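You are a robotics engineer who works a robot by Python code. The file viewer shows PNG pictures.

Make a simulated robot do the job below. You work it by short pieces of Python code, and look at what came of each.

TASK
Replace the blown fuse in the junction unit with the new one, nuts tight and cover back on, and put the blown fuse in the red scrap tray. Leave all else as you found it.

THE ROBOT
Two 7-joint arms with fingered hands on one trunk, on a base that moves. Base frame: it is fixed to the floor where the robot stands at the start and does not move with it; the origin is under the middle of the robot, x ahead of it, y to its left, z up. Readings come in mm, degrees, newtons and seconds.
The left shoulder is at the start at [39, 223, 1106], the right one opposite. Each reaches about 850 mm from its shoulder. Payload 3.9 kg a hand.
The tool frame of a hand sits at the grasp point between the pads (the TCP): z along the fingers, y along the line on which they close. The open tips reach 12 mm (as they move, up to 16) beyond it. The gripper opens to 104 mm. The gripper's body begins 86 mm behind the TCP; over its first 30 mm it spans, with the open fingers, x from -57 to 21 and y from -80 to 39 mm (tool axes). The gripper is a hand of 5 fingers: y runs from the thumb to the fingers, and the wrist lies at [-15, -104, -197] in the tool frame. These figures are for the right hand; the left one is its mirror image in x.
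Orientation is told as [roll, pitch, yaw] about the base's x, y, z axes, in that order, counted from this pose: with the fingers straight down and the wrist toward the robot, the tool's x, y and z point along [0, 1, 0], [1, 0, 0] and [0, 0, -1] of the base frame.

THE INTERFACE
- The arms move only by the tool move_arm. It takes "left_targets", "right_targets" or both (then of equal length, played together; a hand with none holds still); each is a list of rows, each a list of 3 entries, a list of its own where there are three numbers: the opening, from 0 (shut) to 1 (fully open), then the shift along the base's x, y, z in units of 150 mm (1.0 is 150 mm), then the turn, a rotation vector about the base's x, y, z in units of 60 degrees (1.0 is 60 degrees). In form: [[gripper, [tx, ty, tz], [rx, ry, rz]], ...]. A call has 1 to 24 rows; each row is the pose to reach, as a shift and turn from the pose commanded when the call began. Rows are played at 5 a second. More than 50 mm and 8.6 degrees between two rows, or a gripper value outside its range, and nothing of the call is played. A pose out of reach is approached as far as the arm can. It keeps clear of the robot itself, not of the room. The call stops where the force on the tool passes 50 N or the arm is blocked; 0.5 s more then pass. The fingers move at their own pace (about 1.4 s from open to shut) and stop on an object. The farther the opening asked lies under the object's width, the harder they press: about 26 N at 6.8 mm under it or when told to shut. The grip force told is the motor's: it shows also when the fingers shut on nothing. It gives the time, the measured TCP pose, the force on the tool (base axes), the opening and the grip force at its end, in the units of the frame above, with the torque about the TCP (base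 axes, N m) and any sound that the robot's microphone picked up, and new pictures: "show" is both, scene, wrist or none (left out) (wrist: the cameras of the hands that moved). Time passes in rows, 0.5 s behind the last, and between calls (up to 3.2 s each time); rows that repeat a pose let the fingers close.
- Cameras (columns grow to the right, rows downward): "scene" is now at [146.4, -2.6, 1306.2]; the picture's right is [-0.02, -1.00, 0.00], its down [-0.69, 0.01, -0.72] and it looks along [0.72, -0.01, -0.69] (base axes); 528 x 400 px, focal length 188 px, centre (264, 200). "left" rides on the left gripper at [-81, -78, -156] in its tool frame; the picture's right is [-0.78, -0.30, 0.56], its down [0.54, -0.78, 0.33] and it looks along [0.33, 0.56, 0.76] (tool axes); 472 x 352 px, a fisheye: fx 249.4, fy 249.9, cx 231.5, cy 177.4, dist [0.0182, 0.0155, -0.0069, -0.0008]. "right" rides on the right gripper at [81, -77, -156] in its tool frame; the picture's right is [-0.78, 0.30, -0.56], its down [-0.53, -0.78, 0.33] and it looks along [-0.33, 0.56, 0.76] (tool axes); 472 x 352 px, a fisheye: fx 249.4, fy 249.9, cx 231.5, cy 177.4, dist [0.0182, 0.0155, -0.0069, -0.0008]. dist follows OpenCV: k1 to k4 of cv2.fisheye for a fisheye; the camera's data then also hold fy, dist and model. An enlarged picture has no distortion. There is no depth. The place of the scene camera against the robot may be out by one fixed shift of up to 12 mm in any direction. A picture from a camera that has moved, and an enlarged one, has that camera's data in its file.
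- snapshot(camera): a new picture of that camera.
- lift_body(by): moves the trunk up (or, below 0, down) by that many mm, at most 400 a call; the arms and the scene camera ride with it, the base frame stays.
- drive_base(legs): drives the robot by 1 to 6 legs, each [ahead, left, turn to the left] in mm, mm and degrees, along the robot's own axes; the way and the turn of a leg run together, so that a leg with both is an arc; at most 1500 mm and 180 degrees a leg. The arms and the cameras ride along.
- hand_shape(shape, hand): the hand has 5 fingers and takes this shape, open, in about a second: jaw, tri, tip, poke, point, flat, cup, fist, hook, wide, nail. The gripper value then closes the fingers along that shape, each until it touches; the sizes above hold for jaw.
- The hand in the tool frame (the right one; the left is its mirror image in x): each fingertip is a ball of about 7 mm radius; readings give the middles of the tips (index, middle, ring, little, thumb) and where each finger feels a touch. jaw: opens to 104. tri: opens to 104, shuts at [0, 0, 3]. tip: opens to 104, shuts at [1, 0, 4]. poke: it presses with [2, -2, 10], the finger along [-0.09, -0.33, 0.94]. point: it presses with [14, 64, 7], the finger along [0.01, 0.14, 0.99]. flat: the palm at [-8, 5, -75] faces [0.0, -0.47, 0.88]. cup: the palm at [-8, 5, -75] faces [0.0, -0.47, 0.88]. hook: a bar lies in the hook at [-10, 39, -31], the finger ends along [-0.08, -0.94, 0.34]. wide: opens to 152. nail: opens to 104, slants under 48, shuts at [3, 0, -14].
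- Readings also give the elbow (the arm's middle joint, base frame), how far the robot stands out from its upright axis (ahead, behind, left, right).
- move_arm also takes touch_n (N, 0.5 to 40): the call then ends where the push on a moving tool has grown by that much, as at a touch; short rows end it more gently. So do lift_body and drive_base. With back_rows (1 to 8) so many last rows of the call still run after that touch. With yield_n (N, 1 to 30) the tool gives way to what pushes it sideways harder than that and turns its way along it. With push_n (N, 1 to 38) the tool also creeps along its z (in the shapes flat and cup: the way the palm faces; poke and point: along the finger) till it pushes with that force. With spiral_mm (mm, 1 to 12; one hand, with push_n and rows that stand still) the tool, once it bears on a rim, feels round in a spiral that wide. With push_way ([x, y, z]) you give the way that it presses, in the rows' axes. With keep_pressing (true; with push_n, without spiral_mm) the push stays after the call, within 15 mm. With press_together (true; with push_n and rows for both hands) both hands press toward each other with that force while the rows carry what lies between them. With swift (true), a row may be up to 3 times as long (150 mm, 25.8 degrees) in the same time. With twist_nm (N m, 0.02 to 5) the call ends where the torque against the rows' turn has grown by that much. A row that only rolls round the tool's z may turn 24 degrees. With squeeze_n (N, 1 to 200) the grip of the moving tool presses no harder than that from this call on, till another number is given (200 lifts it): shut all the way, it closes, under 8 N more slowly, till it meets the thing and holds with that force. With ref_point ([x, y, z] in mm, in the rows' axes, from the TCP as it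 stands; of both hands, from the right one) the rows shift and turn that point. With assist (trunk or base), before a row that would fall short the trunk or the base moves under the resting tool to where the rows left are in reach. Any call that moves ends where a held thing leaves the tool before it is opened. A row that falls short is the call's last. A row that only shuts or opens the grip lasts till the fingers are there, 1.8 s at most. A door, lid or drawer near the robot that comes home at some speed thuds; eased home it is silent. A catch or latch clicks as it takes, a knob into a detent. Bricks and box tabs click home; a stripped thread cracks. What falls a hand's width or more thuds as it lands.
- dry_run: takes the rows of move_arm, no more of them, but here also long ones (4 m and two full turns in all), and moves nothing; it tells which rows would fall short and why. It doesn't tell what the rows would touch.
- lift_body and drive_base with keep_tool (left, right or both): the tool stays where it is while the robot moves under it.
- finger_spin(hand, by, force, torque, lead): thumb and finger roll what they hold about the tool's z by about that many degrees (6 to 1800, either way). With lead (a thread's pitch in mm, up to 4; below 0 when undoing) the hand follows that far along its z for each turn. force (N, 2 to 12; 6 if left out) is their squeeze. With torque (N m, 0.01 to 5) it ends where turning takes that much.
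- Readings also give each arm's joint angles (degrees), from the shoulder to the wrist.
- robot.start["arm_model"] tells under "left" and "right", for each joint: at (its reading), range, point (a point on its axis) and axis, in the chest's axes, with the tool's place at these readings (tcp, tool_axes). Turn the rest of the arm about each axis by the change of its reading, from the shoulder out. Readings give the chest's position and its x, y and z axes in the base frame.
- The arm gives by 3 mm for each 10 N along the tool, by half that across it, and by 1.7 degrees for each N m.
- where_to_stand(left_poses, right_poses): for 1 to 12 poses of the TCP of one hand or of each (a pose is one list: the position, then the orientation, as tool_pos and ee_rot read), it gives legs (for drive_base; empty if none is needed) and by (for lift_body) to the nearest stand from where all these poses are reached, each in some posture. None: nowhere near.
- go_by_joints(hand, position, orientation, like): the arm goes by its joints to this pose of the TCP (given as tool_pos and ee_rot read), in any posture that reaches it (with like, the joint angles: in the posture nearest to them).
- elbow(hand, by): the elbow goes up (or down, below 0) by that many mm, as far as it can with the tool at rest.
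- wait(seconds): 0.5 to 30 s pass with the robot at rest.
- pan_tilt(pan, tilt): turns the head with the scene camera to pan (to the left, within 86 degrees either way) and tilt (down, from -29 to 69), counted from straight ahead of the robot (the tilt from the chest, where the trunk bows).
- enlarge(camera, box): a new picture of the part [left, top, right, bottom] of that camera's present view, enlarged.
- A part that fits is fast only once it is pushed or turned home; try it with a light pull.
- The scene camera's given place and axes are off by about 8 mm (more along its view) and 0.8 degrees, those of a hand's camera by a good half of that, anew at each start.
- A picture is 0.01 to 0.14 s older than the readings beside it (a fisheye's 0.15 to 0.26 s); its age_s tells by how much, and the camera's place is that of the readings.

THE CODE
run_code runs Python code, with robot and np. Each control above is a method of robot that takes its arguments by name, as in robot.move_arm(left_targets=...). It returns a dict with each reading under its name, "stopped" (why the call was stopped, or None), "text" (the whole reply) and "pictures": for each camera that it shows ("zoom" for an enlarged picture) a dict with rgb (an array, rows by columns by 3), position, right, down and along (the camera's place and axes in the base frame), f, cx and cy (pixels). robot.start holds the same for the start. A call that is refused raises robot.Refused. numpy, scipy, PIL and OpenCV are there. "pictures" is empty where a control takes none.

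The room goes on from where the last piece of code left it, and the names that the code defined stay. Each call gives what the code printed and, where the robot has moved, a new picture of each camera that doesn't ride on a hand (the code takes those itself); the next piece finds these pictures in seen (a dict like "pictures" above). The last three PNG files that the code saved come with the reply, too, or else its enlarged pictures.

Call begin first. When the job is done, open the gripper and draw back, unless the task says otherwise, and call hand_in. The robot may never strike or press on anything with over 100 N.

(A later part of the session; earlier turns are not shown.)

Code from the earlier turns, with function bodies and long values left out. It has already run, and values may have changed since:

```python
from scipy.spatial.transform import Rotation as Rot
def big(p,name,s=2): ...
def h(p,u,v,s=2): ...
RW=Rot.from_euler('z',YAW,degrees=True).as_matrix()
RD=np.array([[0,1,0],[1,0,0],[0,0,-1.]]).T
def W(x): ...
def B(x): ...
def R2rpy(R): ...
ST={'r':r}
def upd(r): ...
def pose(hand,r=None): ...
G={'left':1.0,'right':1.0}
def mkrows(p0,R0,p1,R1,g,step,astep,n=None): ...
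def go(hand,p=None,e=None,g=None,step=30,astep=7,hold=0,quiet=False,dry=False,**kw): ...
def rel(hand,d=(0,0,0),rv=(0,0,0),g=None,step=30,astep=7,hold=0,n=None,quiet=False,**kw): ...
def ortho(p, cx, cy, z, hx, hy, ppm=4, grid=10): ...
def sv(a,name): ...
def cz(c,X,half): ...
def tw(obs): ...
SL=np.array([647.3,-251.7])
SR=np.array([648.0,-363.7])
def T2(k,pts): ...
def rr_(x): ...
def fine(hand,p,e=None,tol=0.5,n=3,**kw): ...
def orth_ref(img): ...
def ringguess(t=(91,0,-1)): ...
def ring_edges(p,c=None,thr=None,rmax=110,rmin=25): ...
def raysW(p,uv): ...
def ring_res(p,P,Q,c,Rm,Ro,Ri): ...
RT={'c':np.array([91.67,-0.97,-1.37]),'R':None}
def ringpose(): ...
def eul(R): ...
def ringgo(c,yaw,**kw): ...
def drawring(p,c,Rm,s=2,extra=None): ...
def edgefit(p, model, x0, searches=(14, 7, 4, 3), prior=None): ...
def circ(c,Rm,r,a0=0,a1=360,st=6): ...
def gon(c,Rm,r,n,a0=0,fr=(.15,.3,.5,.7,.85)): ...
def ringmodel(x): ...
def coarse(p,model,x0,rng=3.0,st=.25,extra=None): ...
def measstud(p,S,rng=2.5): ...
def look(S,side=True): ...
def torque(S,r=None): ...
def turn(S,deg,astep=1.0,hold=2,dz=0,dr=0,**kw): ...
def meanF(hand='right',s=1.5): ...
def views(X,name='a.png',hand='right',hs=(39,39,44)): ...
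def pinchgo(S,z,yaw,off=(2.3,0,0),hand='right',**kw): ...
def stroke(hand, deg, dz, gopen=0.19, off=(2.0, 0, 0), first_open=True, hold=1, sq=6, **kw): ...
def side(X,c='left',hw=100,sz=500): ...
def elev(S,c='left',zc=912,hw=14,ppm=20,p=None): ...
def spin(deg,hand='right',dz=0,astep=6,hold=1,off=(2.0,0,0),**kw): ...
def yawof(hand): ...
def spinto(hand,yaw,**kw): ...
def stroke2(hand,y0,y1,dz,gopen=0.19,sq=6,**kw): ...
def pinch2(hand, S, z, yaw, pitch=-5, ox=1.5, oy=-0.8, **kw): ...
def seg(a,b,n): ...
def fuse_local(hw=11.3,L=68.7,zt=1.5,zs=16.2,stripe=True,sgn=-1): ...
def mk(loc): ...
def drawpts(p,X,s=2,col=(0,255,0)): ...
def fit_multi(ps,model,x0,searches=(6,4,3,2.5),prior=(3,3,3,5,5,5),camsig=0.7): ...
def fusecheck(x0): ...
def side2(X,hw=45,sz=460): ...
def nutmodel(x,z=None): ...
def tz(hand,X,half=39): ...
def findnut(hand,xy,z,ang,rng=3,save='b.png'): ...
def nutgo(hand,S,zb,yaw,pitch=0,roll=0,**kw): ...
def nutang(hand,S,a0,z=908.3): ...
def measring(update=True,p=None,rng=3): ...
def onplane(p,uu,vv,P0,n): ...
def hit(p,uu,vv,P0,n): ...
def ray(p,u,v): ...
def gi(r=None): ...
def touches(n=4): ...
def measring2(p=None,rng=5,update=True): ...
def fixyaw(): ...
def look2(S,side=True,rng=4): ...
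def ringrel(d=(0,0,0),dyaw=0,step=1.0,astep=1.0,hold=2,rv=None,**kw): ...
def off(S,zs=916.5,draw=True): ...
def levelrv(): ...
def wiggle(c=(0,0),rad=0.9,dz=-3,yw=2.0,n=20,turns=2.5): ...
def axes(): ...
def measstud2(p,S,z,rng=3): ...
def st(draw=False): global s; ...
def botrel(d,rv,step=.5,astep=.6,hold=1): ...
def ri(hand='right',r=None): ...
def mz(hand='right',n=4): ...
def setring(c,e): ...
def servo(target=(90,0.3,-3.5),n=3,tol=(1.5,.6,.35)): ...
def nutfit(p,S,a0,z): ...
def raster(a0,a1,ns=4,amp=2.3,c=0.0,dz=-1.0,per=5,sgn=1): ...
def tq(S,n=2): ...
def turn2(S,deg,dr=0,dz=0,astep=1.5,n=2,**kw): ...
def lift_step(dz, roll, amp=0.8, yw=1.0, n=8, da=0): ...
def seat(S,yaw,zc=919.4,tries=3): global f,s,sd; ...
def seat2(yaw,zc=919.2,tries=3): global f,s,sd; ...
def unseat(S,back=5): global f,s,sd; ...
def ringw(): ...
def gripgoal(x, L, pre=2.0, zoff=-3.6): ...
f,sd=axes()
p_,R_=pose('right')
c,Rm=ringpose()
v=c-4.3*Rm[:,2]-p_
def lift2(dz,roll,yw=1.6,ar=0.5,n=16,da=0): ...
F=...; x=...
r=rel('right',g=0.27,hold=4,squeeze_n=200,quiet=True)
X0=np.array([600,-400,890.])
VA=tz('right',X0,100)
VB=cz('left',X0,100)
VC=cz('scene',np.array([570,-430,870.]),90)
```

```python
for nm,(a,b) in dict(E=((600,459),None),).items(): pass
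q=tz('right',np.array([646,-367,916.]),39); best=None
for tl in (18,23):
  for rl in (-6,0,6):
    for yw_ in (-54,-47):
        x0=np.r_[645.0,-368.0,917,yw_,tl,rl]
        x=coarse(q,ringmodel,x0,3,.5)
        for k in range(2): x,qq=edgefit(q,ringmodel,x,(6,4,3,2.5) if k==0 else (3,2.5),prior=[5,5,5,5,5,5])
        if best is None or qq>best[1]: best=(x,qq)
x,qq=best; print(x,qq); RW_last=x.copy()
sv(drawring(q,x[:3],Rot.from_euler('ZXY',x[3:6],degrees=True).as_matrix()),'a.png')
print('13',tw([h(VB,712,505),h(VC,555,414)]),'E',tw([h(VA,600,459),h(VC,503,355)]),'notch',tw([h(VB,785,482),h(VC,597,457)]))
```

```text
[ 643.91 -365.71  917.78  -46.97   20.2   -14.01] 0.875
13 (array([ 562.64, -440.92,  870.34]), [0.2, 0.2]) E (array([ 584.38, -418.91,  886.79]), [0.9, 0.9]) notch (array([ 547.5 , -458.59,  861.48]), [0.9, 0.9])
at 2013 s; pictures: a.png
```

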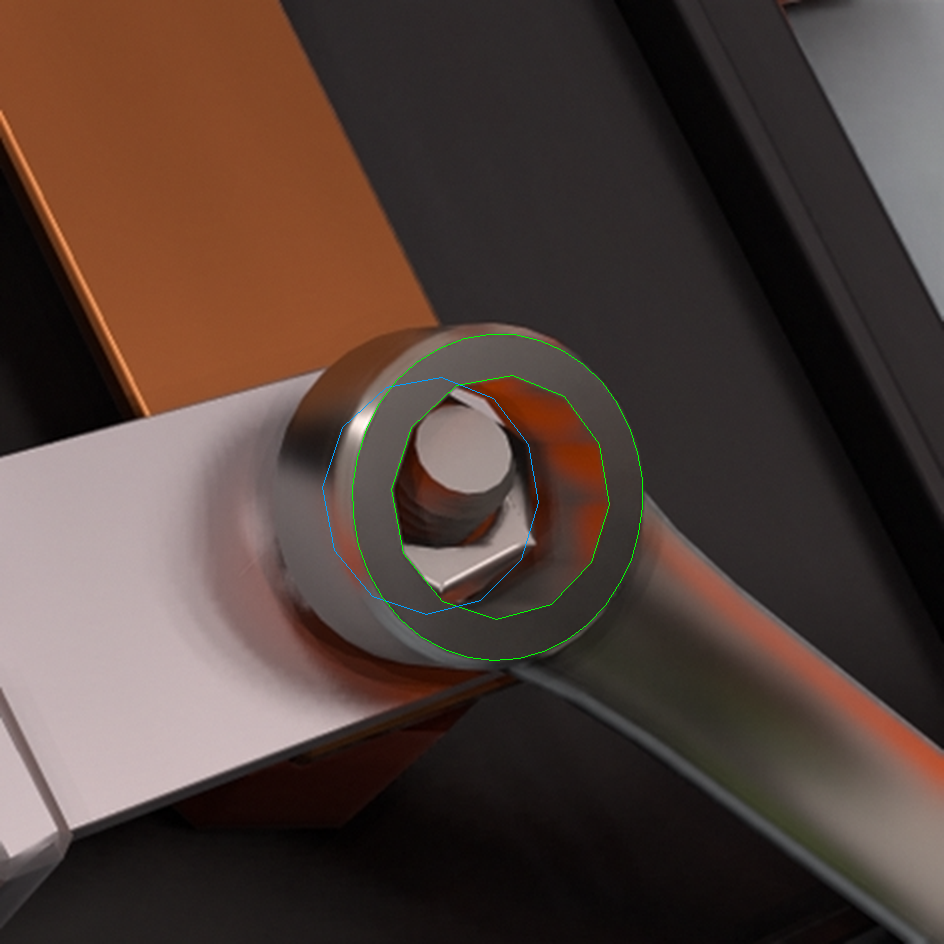

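```python
x=RW_last.copy(); x[4]=21.3; x[3]=-46
def gripgoal(x,L,pre=2.0,zoff=-3.9,relroll=4.0):
    Rsp=Rot.from_euler('ZXY',[x[3]-2.2,x[4],x[5]],degrees=True).as_matrix()
    tcp=x[:3]-(Rsp@RD)@np.array([L,0.3,zoff])
    return tcp,Rsp@Rot.from_euler('XY',[pre,-relroll],degrees=True).as_matrix()@RD
tcp,Rt=gripgoal(x,90,pre=1.5); print(tcp,R2rpy(Rt))
go('right',tcp,Rt,dry=True)
r=go('right',tcp-35*Rt[:,2],Rt,step=8,astep=3,quiet=True); gi()
r=go('right',tcp-10*Rt[:,2],Rt,step=5,hold=2,touch_n=2)
p,x=ringw(); 
e=eul(RD@RT['R']); print('plane at grip',RT['c'][2]+RT['c'][0]*np.radians(e[1]),'y at grip',RT['c'][1]+RT['c'][0]*np.radians(e[0]-2.2))
p_,R_=pose('right'); mid=(p_+ringpose()[0])/2
sv(drawring(p,*ringpose()),'c.png'); big(tz('right',mid,80),'a.png'); big(cz('left',mid,70),'b.png')
```

```text
[ 582.88 -421.16  881.49] [ 23.82 -16.7  -55.04]
every row is in reach
right fingertips at the last pose, as now bent (base frame): [[727.0, -146.0, 887.0], [721.0, -161.0, 880.0], [666.0, -174.0, 918.0], [657.0, -184.0, 918.0], [688.0, -133.0, 872.0]]
stop None w 28.9 gf 0.1 [[8.7, 21.6, 3.6], [-8.8, 21.2, 4.3], [-0.5, -22.2, 2.8]] []
right t 2017.2 p [ 576.74 -421.26  890.5 ] rpy [ 23.8 -16.6 -55.1] F [-0.18  0.08 -0.2 ] M [0.02 0.01 0.02] w 28.9 gf 0.0 stop None
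    right joints allow a turn about the tool's z of: [230.0, -40.0]
ring [ 643.88 -365.22  917.92  -47.29   20.58  -14.07] inl 0.90 tool [91.3   0.79  9.02] rel [ 1.1  -1.71  4.28]
plane at grip 6.297408126467493 y at grip -0.9553043405826795
at 2018 s; pictures: scene, c.png, a.png, b.png
```

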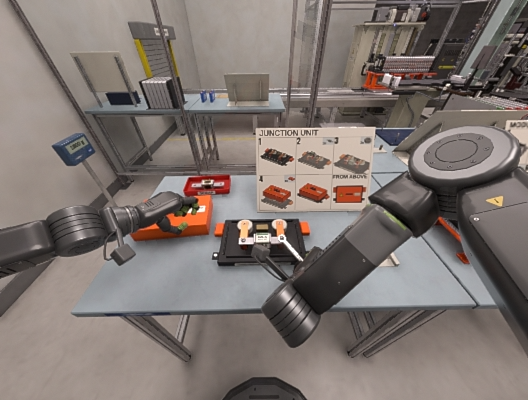

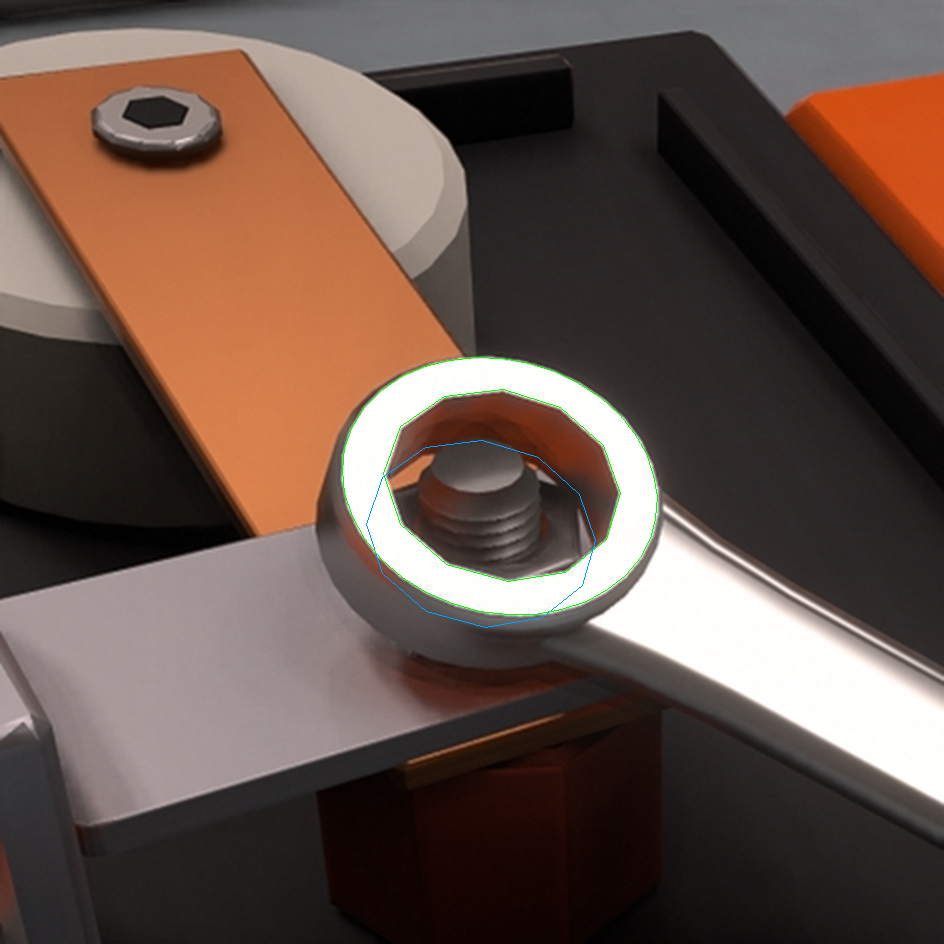

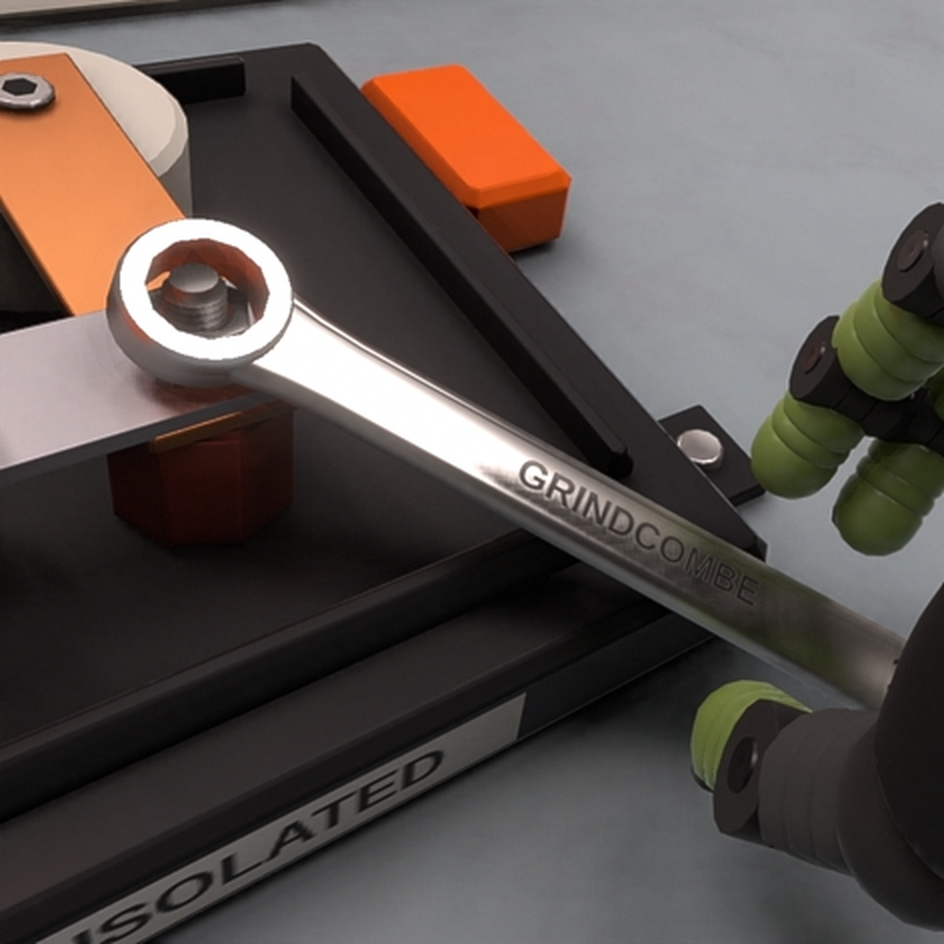

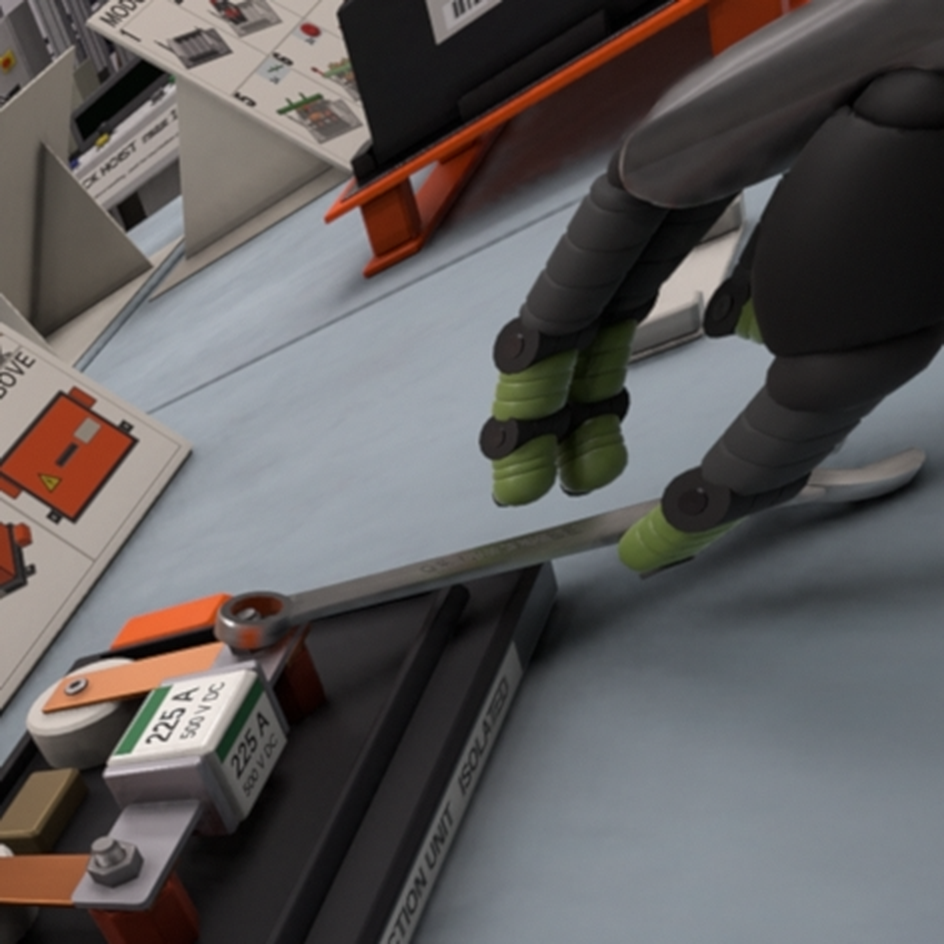

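```python
RW_last=x.copy()
def atgrip():
    e=eul(RD@RT['R']); a=RT['c'][2]+RT['c'][0]*np.radians(e[1]); b=RT['c'][1]+RT['c'][0]*np.radians(e[0]-2.2); print('   plane at grip %.2f y %.2f'%(a,b)); return a,b
a,b=atgrip()
p_,R_=pose('right'); r=rel('right',R_@np.array([0,0,a+4.0]),step=2,hold=2,quiet=True); print(W(r['right_wrist_force']),r.get('right_touch'))
p,x=ringw(); a,b=atgrip()
if abs(a+4.0)>0.7:
    r=rel('right',R_@np.array([0,0,(a+4.0)*.8]),step=2,hold=2,quiet=True); p,x=ringw(); a,b=atgrip()
r=rel('right',g=0.17,hold=3,squeeze_n=8,quiet=True)
r=rel('right',g=0.115,hold=3,squeeze_n=8,quiet=True); gi(); touches(6); p,x=ringw(); RW_last=x.copy()
```

```text
plane at grip 6.30 y -0.96
[0.26 0.1  0.5 ] None
ring [ 642.54 -365.87  916.44  -48.21   20.58  -13.65] inl 0.87 tool [90.63  0.28 -1.15] rel [ 0.29 -1.98  4.35]
   plane at grip -4.28 y -2.74
stop None w 11.4 gf 4.3 [[8.7, 12.1, 4.1], [-8.5, 12.3, 4.2], [-0.1, -12.1, 2.3]] ['right_touch: [[8.6, 7.0, 4.0], [-8.9, 7.0, 2.7], -, -, [0.2, -6.2, 2.9]]']
touch [[8.1, 6.4, 3.3], [-9.1, 7.2, 3.8], [0.1, -6.8, 3.4]] tips [[8.8, 12.8, 3.8], [-8.3, 13.3, 4.0], [-0.4, -13.7, 2.8]] w 12.9 gf 1.1 F [ 0.14 -0.25  0.71] None
ring [ 643.15 -365.89  916.16  -47.89   20.53  -15.91] inl 0.88 tool [90.93  0.39 -0.85] rel [ 0.75 -1.91  2.07]
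at 2027 s; pictures: scene, 2654_zoom.png, 2665_zoom.png
```

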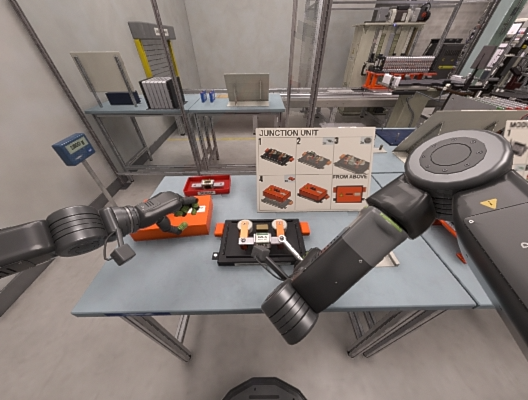

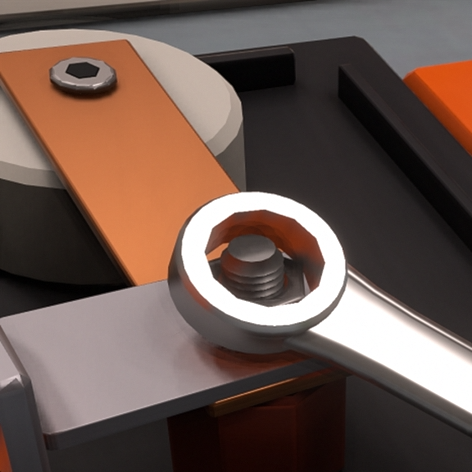

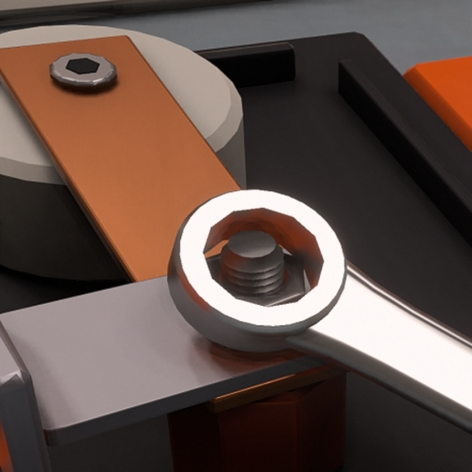

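```python
r=rel('right',g=0.04,hold=3,squeeze_n=13,quiet=True); gi()
p,x=measring2(rng=3)
r=rel('right',[0,0,4],step=1,hold=1,quiet=True); gi()
upd(robot.wait(seconds=.5)); p,x=measring2(rng=4)
e=eul(RD@RT['R'])
if not r['stopped'] and -5.5<e[1]<1:
    r=rel('right',[0,0,14],step=2,hold=1,quiet=True); gi()
    upd(robot.wait(seconds=.5)); p,x=measring2(rng=4)
sv(drawring(p,*ringpose()),'a.png')
```

```text
stop None w 10.0 gf 12.7 [[8.0, 10.9, 3.5], [-8.7, 12.9, 4.5], [0.6, -12.3, 3.1]] ['right_touch: [[7.4, 6.1, 4.0], [-8.8, 7.1, 3.1], -, -, [0.5, -7.0, 2.8]]']
ring [ 643.1  -365.88  916.63  -47.19   20.2   -15.3 ] inl 0.90 tool [90.79  0.44 -1.2 ] rel [ 1.48 -2.01  2.95]
stop None w 9.9 gf 12.7 [[8.0, 10.9, 3.5], [-8.7, 12.9, 4.5], [0.6, -12.3, 3.1]] ['right_touch: [[7.8, 5.1, 3.6], [-8.6, 6.5, 2.6], -, -, [0.0, -7.7, 3.3]]']
ring [ 644.02 -366.09  920.19  -46.12   19.08  -15.45] inl 0.89 tool [90.56  0.14 -0.1 ] rel [ 2.79 -2.75  3.21]
stop None w 9.9 gf 13.4 [[8.0, 10.9, 3.5], [-8.7, 12.9, 4.5], [0.6, -12.3, 3.1]] ['right_touch: [[7.4, 6.8, 3.5], [-9.9, 6.8, 3.4], -, -, [0.0, -7.5, 2.6]]']
ring [ 645.22 -365.92  932.62  -47.6    18.21  -15.44] inl 0.98 tool [90.55  1.13  2.01] rel [ 1.73 -4.02  2.68]
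at 2032 s; pictures: scene, a.png
```

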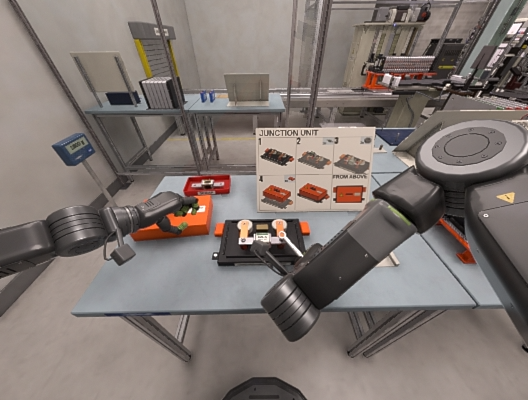

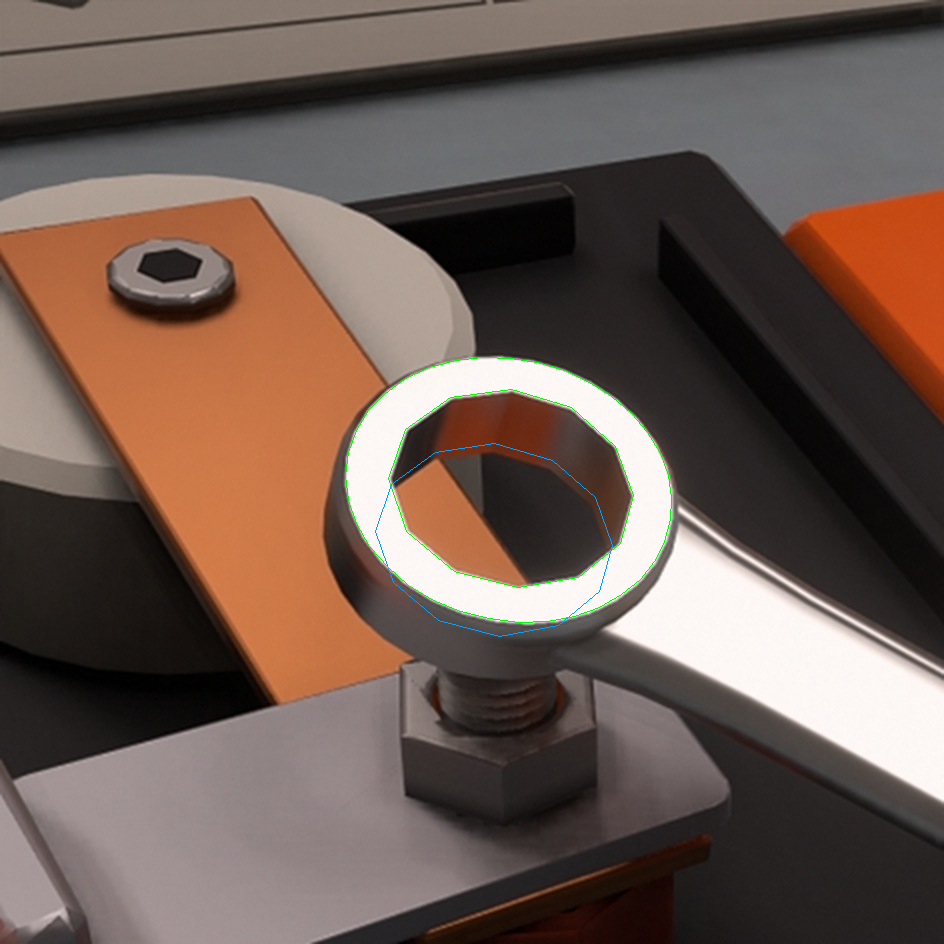

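```python
r=ringgo([640,-385,935],-46,step=6,astep=3,hold=1,quiet=True); gi()
upd(robot.wait(seconds=.5)); p,x=measring2(rng=4)
q=tz('right',np.r_[SR,910.]); xn=nutfit(q,[648.5,-365],36,910.0); sv(ortho(q,648,-365,910.,12,12,20,5),'a.png')
def ringtcp(c,yaw):
    R=Rot.from_euler('z',yaw,degrees=True).as_matrix()@RT['R'].T; return np.array(c)-R@RT['c'],R
def basepose(p,R):
    e=R2rpy(RW@R); return B(p).tolist()+list(map(float,e))
print(basepose(*pose('right')),ST['r']['right_tool_pos'],ST['r']['right_ee_rot'])
PS=[basepose(*ringtcp([*SL,z],y)) for y,z in ((-42,913),(-65,913),(-90,913),(-112,913),(-112,932))]
print(robot.where_to_stand(right_poses=PS)['text'])
for y in (-90,-100,-110): ringgo([*SL,935],y,dry=True)
```

```text
stop None w 10.0 gf 13.6 [[8.0, 10.9, 3.5], [-9.1, 11.7, 3.0], [0.6, -12.3, 3.1]] ['right_touch: [[8.0, 5.4, 3.7], [-8.7, 7.0, 2.5], -, -, [0.2, -7.1, 2.7]]']
ring [ 638.98 -383.89  933.38  -46.21   -0.01   -0.74] inl 0.94 tool [90.57  0.56  4.36] rel [ 1.39 -4.44  2.07]
nut [ 648.01 -365.41   38.93] q 0.71
[704.1, -170.00000000000003, 930.6, 4.5, -2.6999999999999975, -23.3] [704.1, -170.0, 930.6] [4.5, -2.7, -23.3]
legs: [[75.0, 75.0, 0.0]]
by: 0.0
every row is in reach
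right fingertips at the last pose, as now bent (base frame): [[623.0, -5.0, 930.0], [607.0, -13.0, 929.0], [581.0, -4.0, 995.0], [569.0, -8.0, 999.0], [606.0, 13.0, 929.0]]
every row is in reach
right fingertips at the last pose, as now bent (base frame): [[617.0, 8.0, 930.0], [600.0, 3.0, 929.0], [575.0, 16.0, 995.0], [563.0, 15.0, 999.0], [604.0, 29.0, 929.0]]
every row is in reach
right fingertips at the last pose, as now bent (base frame): [[613.0, 22.0, 930.0], [596.0, 20.0, 929.0], [574.0, 37.0, 995.0], [561.0, 38.0, 999.0], [603.0, 44.0, 929.0]]
at 2034 s; pictures: scene, a.png
```

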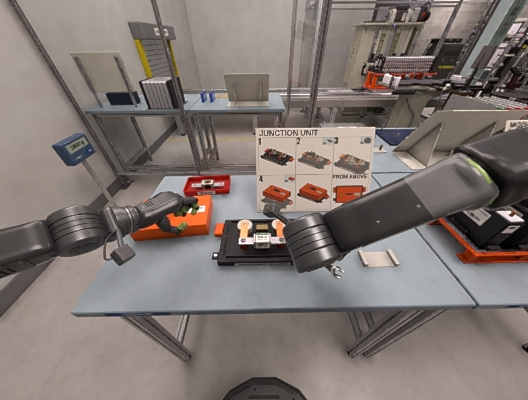

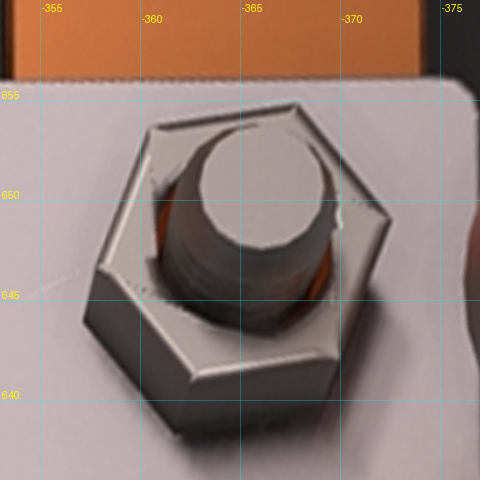

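```python
r=go('left',[630,70,1000],[0,-30,-45],step=25)
r=ringgo([640,-385,945],-48,step=6,quiet=True); gi()
if not r['stopped']: r=ringgo([640,-275,945],-50,step=15,quiet=True); gi()
if not r['stopped']: r=ringgo([640,-272,932],-50,step=5,hold=2,quiet=True); gi()
upd(robot.wait(seconds=.5)); p,x=measring2(rng=4)
q=tz('right',np.r_[SL,910.]); xn=nutfit(q,SL+[1,-1],39.5,910.4); s,q_=measstud2(q,xn[:2],916.5); print(s,q_)
sv(ortho(q,*xn[:2],910.4,12,12,20,5),'b.png'); big(tz('right',np.r_[SL,910.]+[-10,-15,0],70),'a.png')
for y in (-105,-112,-118): ringgo([*SL,913],y,dry=True)
```

```text
left t 2036.5 p [627.71  71.2  999.1 ] rpy [ -0.2 -29.8 -45. ] F [ 0.05 -0.13  0.  ] M [-0.01  0.04  0.  ] w 23.1 gf 0.1 stop None
    right_touch: [[7.9, 6.2, 4.6], [-8.1, 7.0, 3.0], -, -, [0.0, -6.1, 3.3]]
    left joints allow a turn about the tool's z of: [140.0, -20.0]
stop None w 10.0 gf 13.2 [[8.0, 10.9, 3.5], [-9.1, 11.7, 3.0], [0.6, -12.3, 3.1]] ['right_touch: [[8.2, 6.0, 3.9], [-9.7, 6.5, 3.3], -, -, [-0.3, -7.1, 2.8]]']
stop None w 11.1 gf 13.1 [[8.4, 11.4, 4.1], [-9.1, 11.7, 3.0], [0.6, -12.3, 3.1]] ['right_touch: [[7.8, 5.7, 3.5], [-9.2, 6.3, 2.8], -, -, [0.1, -7.2, 2.7]]']
stop None w 11.1 gf 13.6 [[8.4, 11.4, 4.1], [-9.1, 11.7, 3.0], [0.6, -12.3, 3.1]] ['right_touch: [[8.0, 5.8, 3.6], [-8.6, 7.0, 3.6], -, -, [0.1, -7.2, 2.8]]']
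ring [ 638.64 -274.5   936.03  -50.03    1.3    -1.03] inl 0.94 tool [89.88  1.35  1.37] rel [ 1.33 -3.16  0.77]
nut [ 647.56 -254.64   39.57] q 0.64
[ 647.23 -254.59] 1.0
every row is in reach
right fingertips at the last pose, as now bent (base frame): [[614.0, 17.0, 907.0], [597.0, 13.0, 906.0], [575.0, 28.0, 973.0], [563.0, 27.0, 977.0], [603.0, 38.0, 906.0]]
every row is in reach
right fingertips at the last pose, as now bent (base frame): [[612.0, 26.0, 907.0], [595.0, 25.0, 906.0], [575.0, 42.0, 973.0], [563.0, 43.0, 977.0], [603.0, 49.0, 906.0]]
right hand would fall short: row 10 (row 10: joint 2, 6 at its end (1 is at the shoulder); short by 7.0 mm and 3.0 degrees; no clear posture reaches the last pose from here; it does with the base 100.0 mm ahead and 0.0 to the left; it does with the tool turned by [15.0, -1.0, 1.0] degrees about the base axes; with assist the robot looks for a place from which the rows are in reach)
right fingertips at the last pose, as now bent (base frame): [[611.0, 35.0, 907.0], [594.0, 35.0, 906.0], [576.0, 54.0, 973.0], [564.0, 56.0, 977.0], [605.0, 59.0, 906.0]]
at 2041 s; pictures: scene, b.png, a.png
```

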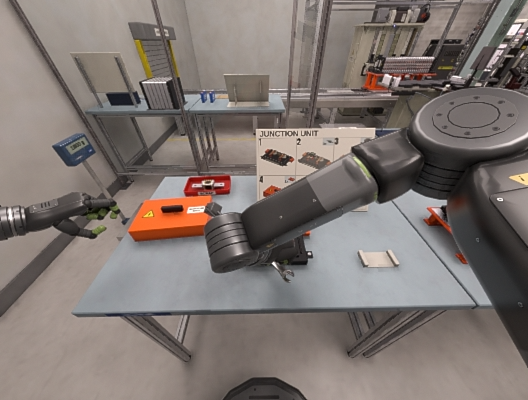

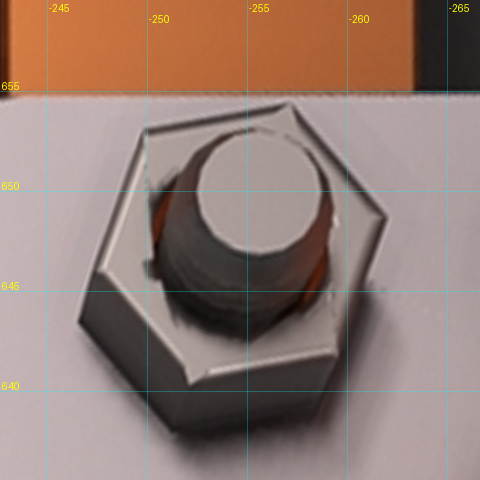

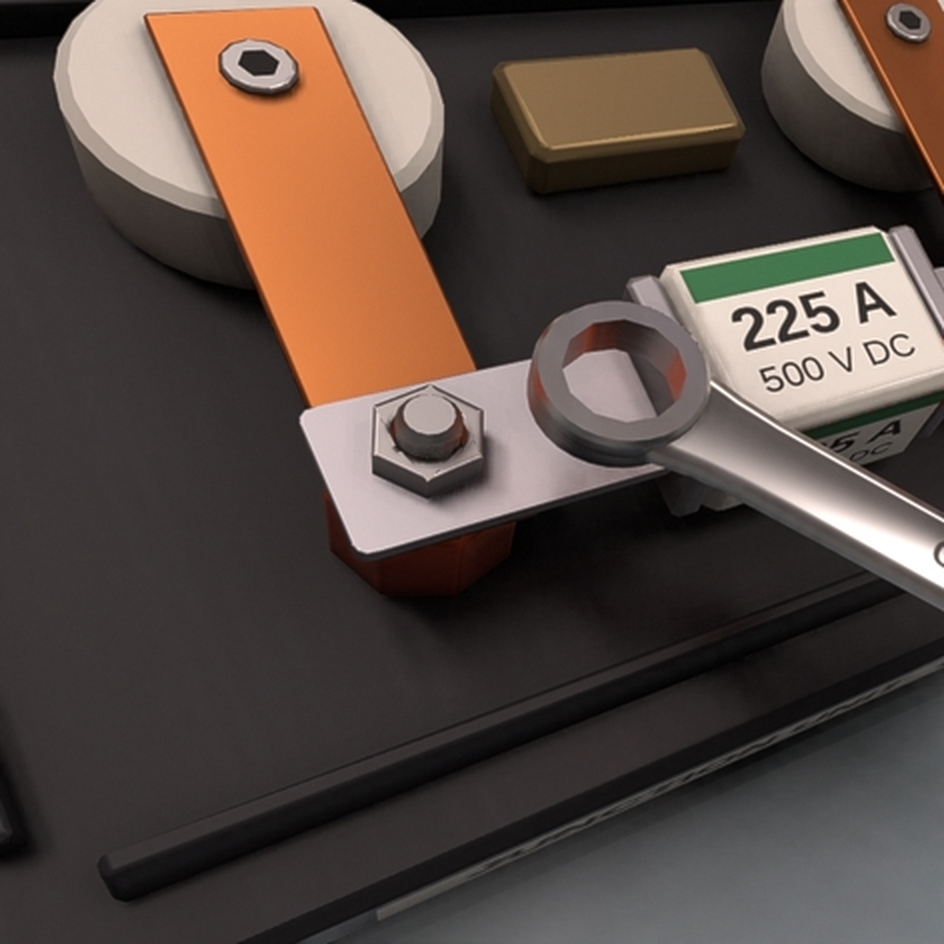

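```python
r=ringgo([620,-300,955],-50,step=8,quiet=True); gi()
r=upd(robot.drive_base(legs=[[40,120,0]])); print(r['stopped'],r['robot x, y, heading']); gi()
print(pose('right')[0],pose('left')[0])
if not r['stopped']:
    r=ringgo([640,-272,945],-50,step=12,quiet=True); gi()
    r=ringgo([640,-272,932],-50,step=5,hold=2,quiet=True); gi()
    upd(robot.wait(seconds=.5)); p,x=measring2(rng=4)
    q=tz('right',np.r_[SL,910.]); sv(ortho(q,647.3,-254,910.4,20,20,14,5),'b.png')
    for y in (-118,-126,-135): ringgo([*SL,913],y,dry=True)
```

```text
stop None w 11.1 gf 13.2 [[8.4, 11.4, 4.1], [-9.1, 11.7, 3.0], [0.6, -12.3, 3.1]] ['right_touch: [[7.9, 6.5, 3.0], [-8.5, 6.6, 3.2], -, -, [0.0, -6.4, 3.6]]']
None [268.4, -89.4, 24.4]
stop None w 9.9 gf 13.2 [[8.7, 11.3, 3.3], [-9.1, 11.7, 3.0], [0.6, -12.3, 3.1]] ['right_touch: [[9.2, 6.1, 3.5], [-8.7, 7.6, 3.5], -, -, [0.1, -7.3, 2.8]]']
[ 589.19 -235.75  951.2 ] [668.66 190.08 999.1 ]
stop None w 10.0 gf 13.1 [[8.7, 11.3, 3.3], [-9.1, 11.7, 3.0], [0.6, -12.3, 3.1]] ['right_touch: [[9.2, 5.7, 3.5], [-8.8, 7.7, 2.5], -, -, [-0.4, -7.0, 2.5]]']
stop None w 10.5 gf 12.8 [[8.8, 10.9, 2.7], [-9.1, 11.7, 3.0], [0.6, -12.3, 3.1]] ['right_touch: [[8.3, 5.7, 2.2], [-9.9, 6.9, 3.1], -, -, [0.1, -7.8, 3.1]]']
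ring [ 641.85 -269.68  930.48  -49.82   -0.73    0.74] inl 0.98 tool [90.63  0.72  2.53] rel [ 1.49 -3.81  1.42]
every row is in reach
right fingertips at the last pose, as now bent (base frame): [[610.0, 33.0, 908.0], [592.0, 34.0, 907.0], [573.0, 53.0, 973.0], [561.0, 56.0, 977.0], [604.0, 57.0, 907.0]]
every row is in reach
right fingertips at the last pose, as now bent (base frame): [[611.0, 45.0, 908.0], [593.0, 48.0, 907.0], [577.0, 70.0, 973.0], [565.0, 74.0, 977.0], [607.0, 69.0, 907.0]]
every row is in reach
right fingertips at the last pose, as now bent (base frame): [[613.0, 57.0, 908.0], [596.0, 63.0, 907.0], [584.0, 87.0, 973.0], [573.0, 93.0, 977.0], [613.0, 82.0, 907.0]]
at 2049 s; pictures: scene, b.png
```

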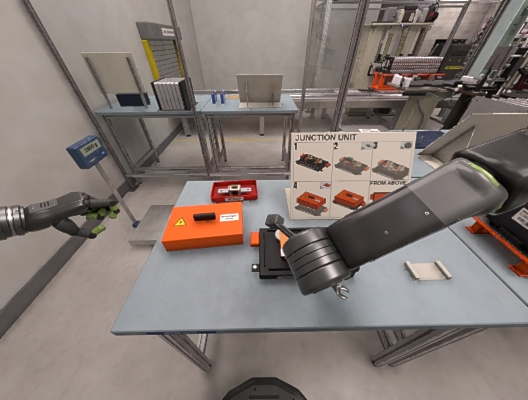

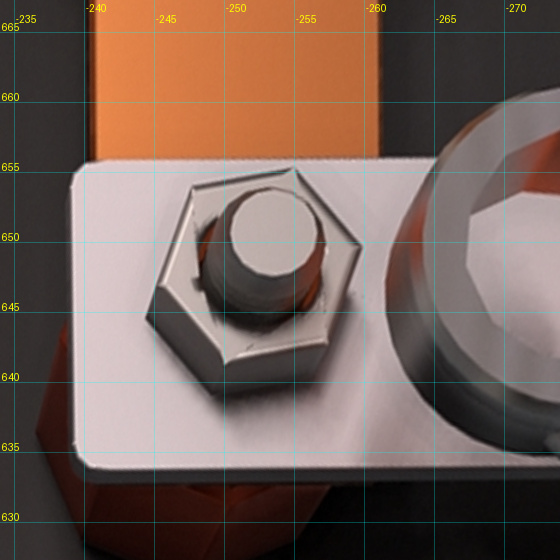

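```python
for y in (-150,-165,-178):
    p1,R1=ringtcp([*SL,913],y); p0,R0=pose('right'); print(y,robot.dry_run(right_targets=mkrows(p0,R0,p1,R1,G['right'],30,7,n=20))['text'][:330])
r=rel('right',hold=1,squeeze_n=17,quiet=True)
r=ringgo([648.3,-252.6,928],-50.4,step=4,astep=2,hold=1,quiet=True)
r=ringrel([0,0,-4],0,step=2,hold=1); f,sd=axes(); gi()
upd(robot.wait(seconds=.5)); measring2(rng=5); s=np.array([648.3,-252.6])
x,a_,b_,F=st(True)
```

```text
-150 every row is in reach
right fingertips at the last pose, as now bent (base frame): [[621.0, 77.0, 908.0], [606.0, 87.0, 907.0], [601.0, 114.0, 973.0], [591.0, 122.0, 977.0], [628.0, 101.0, 907.0]]
-165 every row is in reach
right fingertips at the last pose, as now bent (base frame): [[634.0, 94.0, 908.0], [622.0, 108.0, 907.0], [624.0, 135.0, 973.0], [617.0, 145.0, 977.0], [647.0, 115.0, 907.0]]
-178 every row is in reach
right fingertips at the last pose, as now bent (base frame): [[649.0, 106.0, 908.0], [640.0, 122.0, 907.0], [648.0, 148.0, 973.0], [644.0, 159.0, 977.0], [666.0, 123.0, 907.0]]
stop None w 10.6 gf 16.7 [[8.8, 10.9, 2.7], [-10.1, 12.7, 3.7], [0.6, -12.3, 3.1]] ['right_touch: [[8.9, 6.1, 2.6], [-10.4, 7.3, 3.0], -, -, [-0.4, -7.0, 3.1]]']
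ring [ 645.75 -252.39  925.99  -49.9     0.5     0.15] inl 0.92 tool [89.8   0.02  1.53] rel [ 1.89 -3.54  1.98]
ring [ 645.6  -252.28  926.33  -49.8     0.67    0.51] inl 0.93 tool [89.77 -0.14  1.19] rel [ 1.99 -3.37  2.35]
  stud [ 646.56 -253.25] inl 0.96 bottom offset [-0.93  1.09] F [ 0.41  0.12 -0.93]
    => z 926.33 along -0.02 side -1.44 Fr 0.39 Fz -0.93
at 2053 s; pictures: scene, a.png
```

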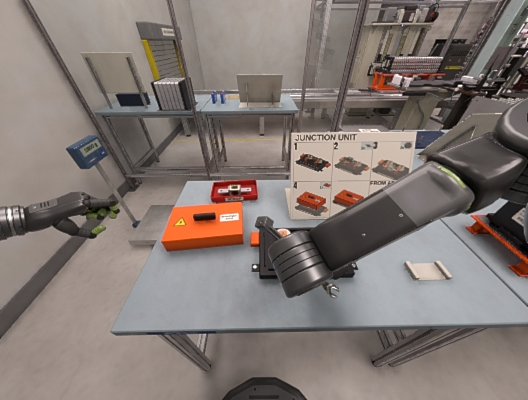

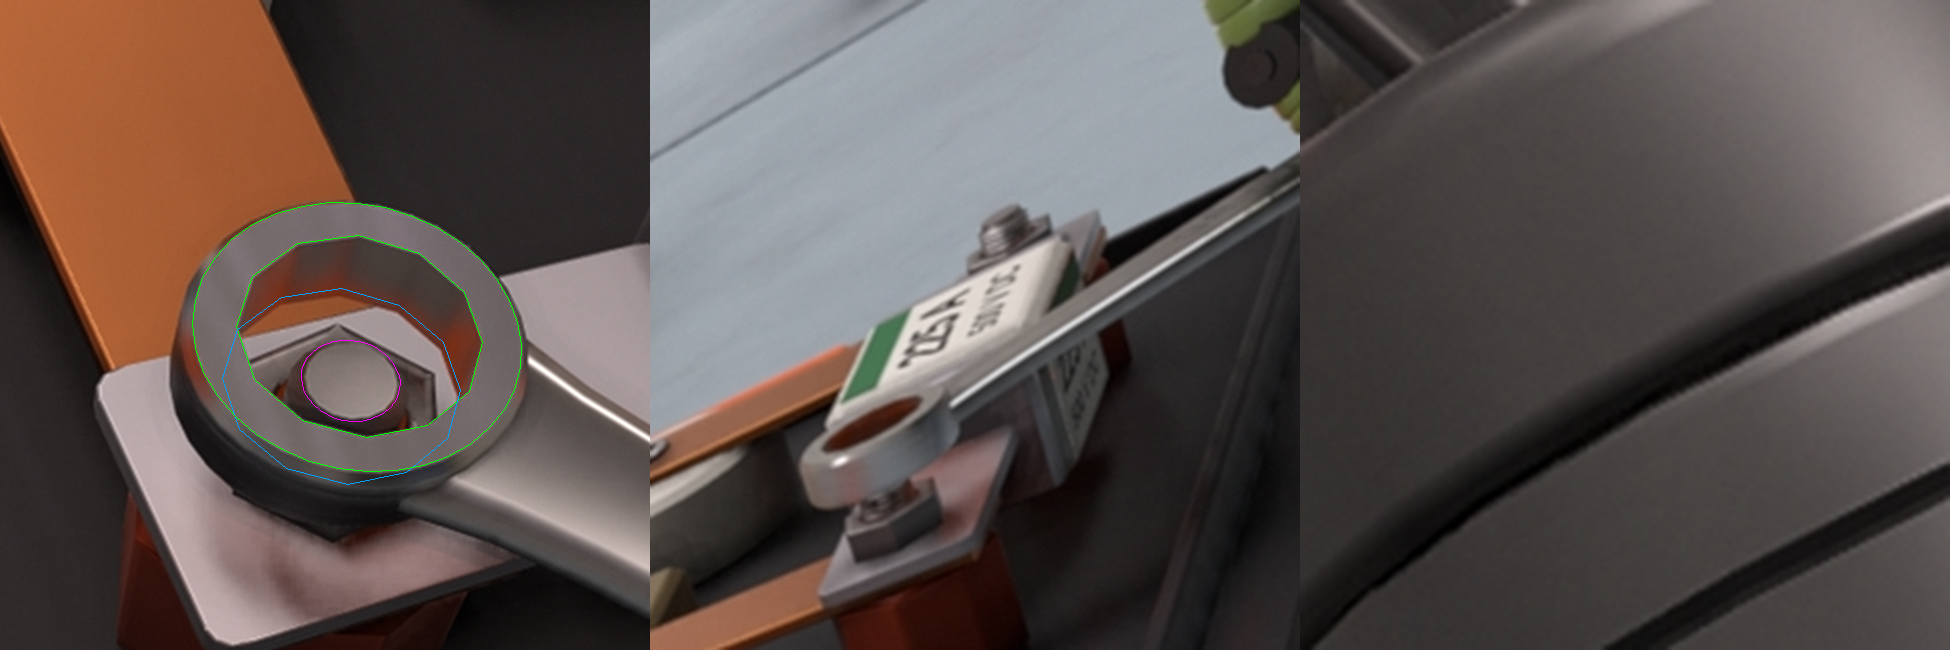

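```python
r=ringrel(1.0*sd+[0,0,-3],0,step=1.5,hold=1)
ok=seat2(-50.4,zc=920.0); print(ok)
```

```text
ring [ 647.74 -253.51  923.13  -49.92    0.88    0.62] inl 0.93 tool [90.16 -0.4   1.31] rel [ 1.86 -3.16  2.45]
  stud [ 647.4  -253.39] inl 1.00 bottom offset [0.39 0.04] F [ 0.1  -0.07 -0.7 ]
    => z 923.13 along 0.32 side 0.22 Fr 0.03 Fz -0.70
ring [ 647.22 -253.44  917.62  -51.28    0.4    -0.66] inl 0.93 tool [90.37  0.49  0.31] rel [ 1.   -2.36  1.59]
  stud [ 647.05 -252.67] inl 1.00 bottom offset [ 0.28 -0.81] F [ 0.35  0.13 -0.31]
    => z 917.62 along -0.31 side 0.80 Fr 0.35 Fz -0.31
ring [ 648.55 -253.8   911.96  -51.15   -0.81   -0.94] inl 0.88 tool [90.14  0.33  2.22] rel [ 1.18 -3.66  1.32]
  stud [ 647.83 -253.37] inl 1.00 bottom offset [ 0.71 -0.62] F [ 0.14 -0.38 -0.42]
    => z 911.96 along 0.14 side 0.94 Fr -0.14 Fz -0.42
stop None w 9.3 gf 17.4 [[9.1, 9.4, 3.8], [-8.3, 11.3, 2.6], [0.6, -12.3, 3.1]] ['right_touch: [[8.8, 5.3, 2.6], [-7.8, 6.8, 1.9], -, -, [-0.1, -6.9, 3.2]]']
True
at 2059 s; pictures: scene, a.png
```

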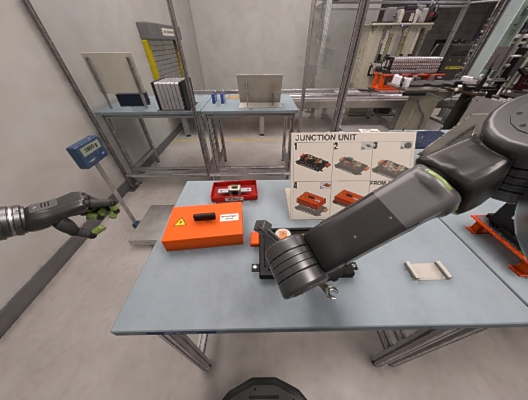

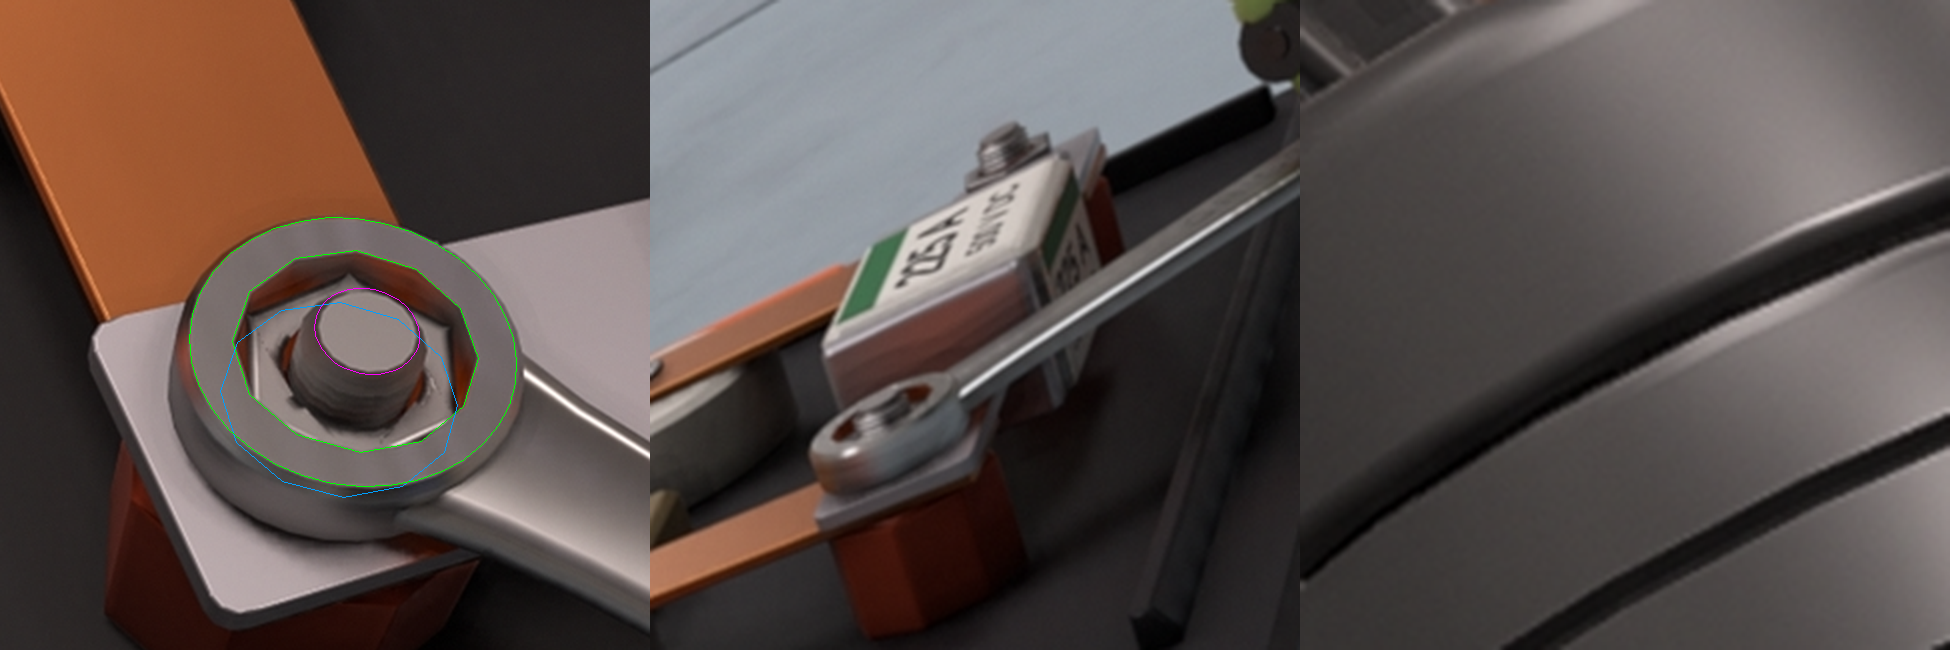

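```python
S_=np.array([647.4,-253.2]); fr=0; TL=[]
for k in range(11):
    t,fr,stp,hs=turn2(S_,-6,dr=np.clip(fr*.25,-.7,.7),n=2); TL.append(t)
    if abs(t)>0.6 or stp or hs: break
f,sd=axes(); x,a_,b_,F=st(True); print(ST['r']['right_joint angles'])
```

```text
yaw -58.4 T 0.097 (+Mz -0.03) Fr 0.3 Fz -0.9 w 9.2 gf 16.8 [[9.2, 5.7, 2.5], [-7.6, 6.8, 2.9], [0.2, -7.1, 2.6]] [] 
yaw -64.3 T 0.067 (+Mz -0.02) Fr 2.0 Fz -0.8 w 9.2 gf 16.7 [[8.7, 6.1, 2.9], [-7.9, 7.4, 3.6], [0.3, -7.0, 3.3]] [] 
yaw -70.4 T 0.117 (+Mz 0.01) Fr 1.8 Fz -0.8 w 9.2 gf 17.0 [[9.5, 5.8, 2.7], [-8.4, 7.0, 3.4], [1.1, -7.1, 2.6]] [] 
yaw -76.4 T 0.078 (+Mz 0.00) Fr 1.3 Fz -1.1 w 9.9 gf 17.3 [[8.1, 7.0, 3.3], [-8.2, 6.5, 2.2], [0.7, -7.3, 2.5]] [] 
yaw -82.2 T 0.072 (+Mz -0.01) Fr 1.6 Fz -1.1 w 10.1 gf 16.7 [[8.6, 6.7, 2.9], [-8.4, 7.0, 3.1], [0.9, -7.1, 3.7]] [] 
yaw -88.4 T 0.171 (+Mz 0.01) Fr -0.0 Fz -0.9 w 9.0 gf 17.1 [[8.9, 7.1, 2.7], [-7.1, 6.5, 2.7], [1.3, -7.5, 3.2]] [] 
yaw -94.3 T 0.172 (+Mz 0.01) Fr 1.3 Fz -0.9 w 9.5 gf 17.4 [[8.8, 6.8, 2.4], [-8.9, 7.9, 3.5], [0.9, -7.0, 2.8]] [] 
yaw -100.1 T 0.192 (+Mz 0.01) Fr 1.0 Fz -1.0 w 9.5 gf 16.4 [[8.5, 6.8, 2.9], [-9.0, 8.5, 2.8], [0.5, -7.3, 3.2]] [] 
yaw -106.2 T 0.228 (+Mz 0.00) Fr -0.6 Fz -1.3 w 9.5 gf 17.4 [[9.5, 7.1, 2.8], [-8.6, 8.0, 2.9], [0.5, -6.9, 3.7]] [] 
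yaw -112.4 T 0.243 (+Mz 0.02) Fr 0.5 Fz -0.9 w 9.7 gf 17.0 [[7.7, 6.8, 2.6], [-9.4, 8.3, 2.9], [-0.9, -7.3, 3.0]] [] 
yaw -118.3 T 0.249 (+Mz 0.03) Fr -1.0 Fz -1.1 w 9.6 gf 17.0 [[8.0, 6.5, 3.2], [-9.8, 8.0, 2.4], [0.4, -7.0, 2.8]] [] 
ring [ 643.87 -254.4   913.21 -116.12   -0.58    0.64] inl 0.97 tool [90.26  0.05  1.71] rel [ 2.21 -3.47  3.45]
  stud [ 648.26 -250.58] inl 0.58 bottom offset [-4.43 -3.69] F [-0.41 -2.71 -1.12]
    => z 913.21 along -2.25 side 5.30 Fr 0.87 Fz -1.12
[102.9, -1.5, -110.9, 88.2, -65.4, 106.9, 24.6]
at 2088 s; pictures: scene, a.png
```

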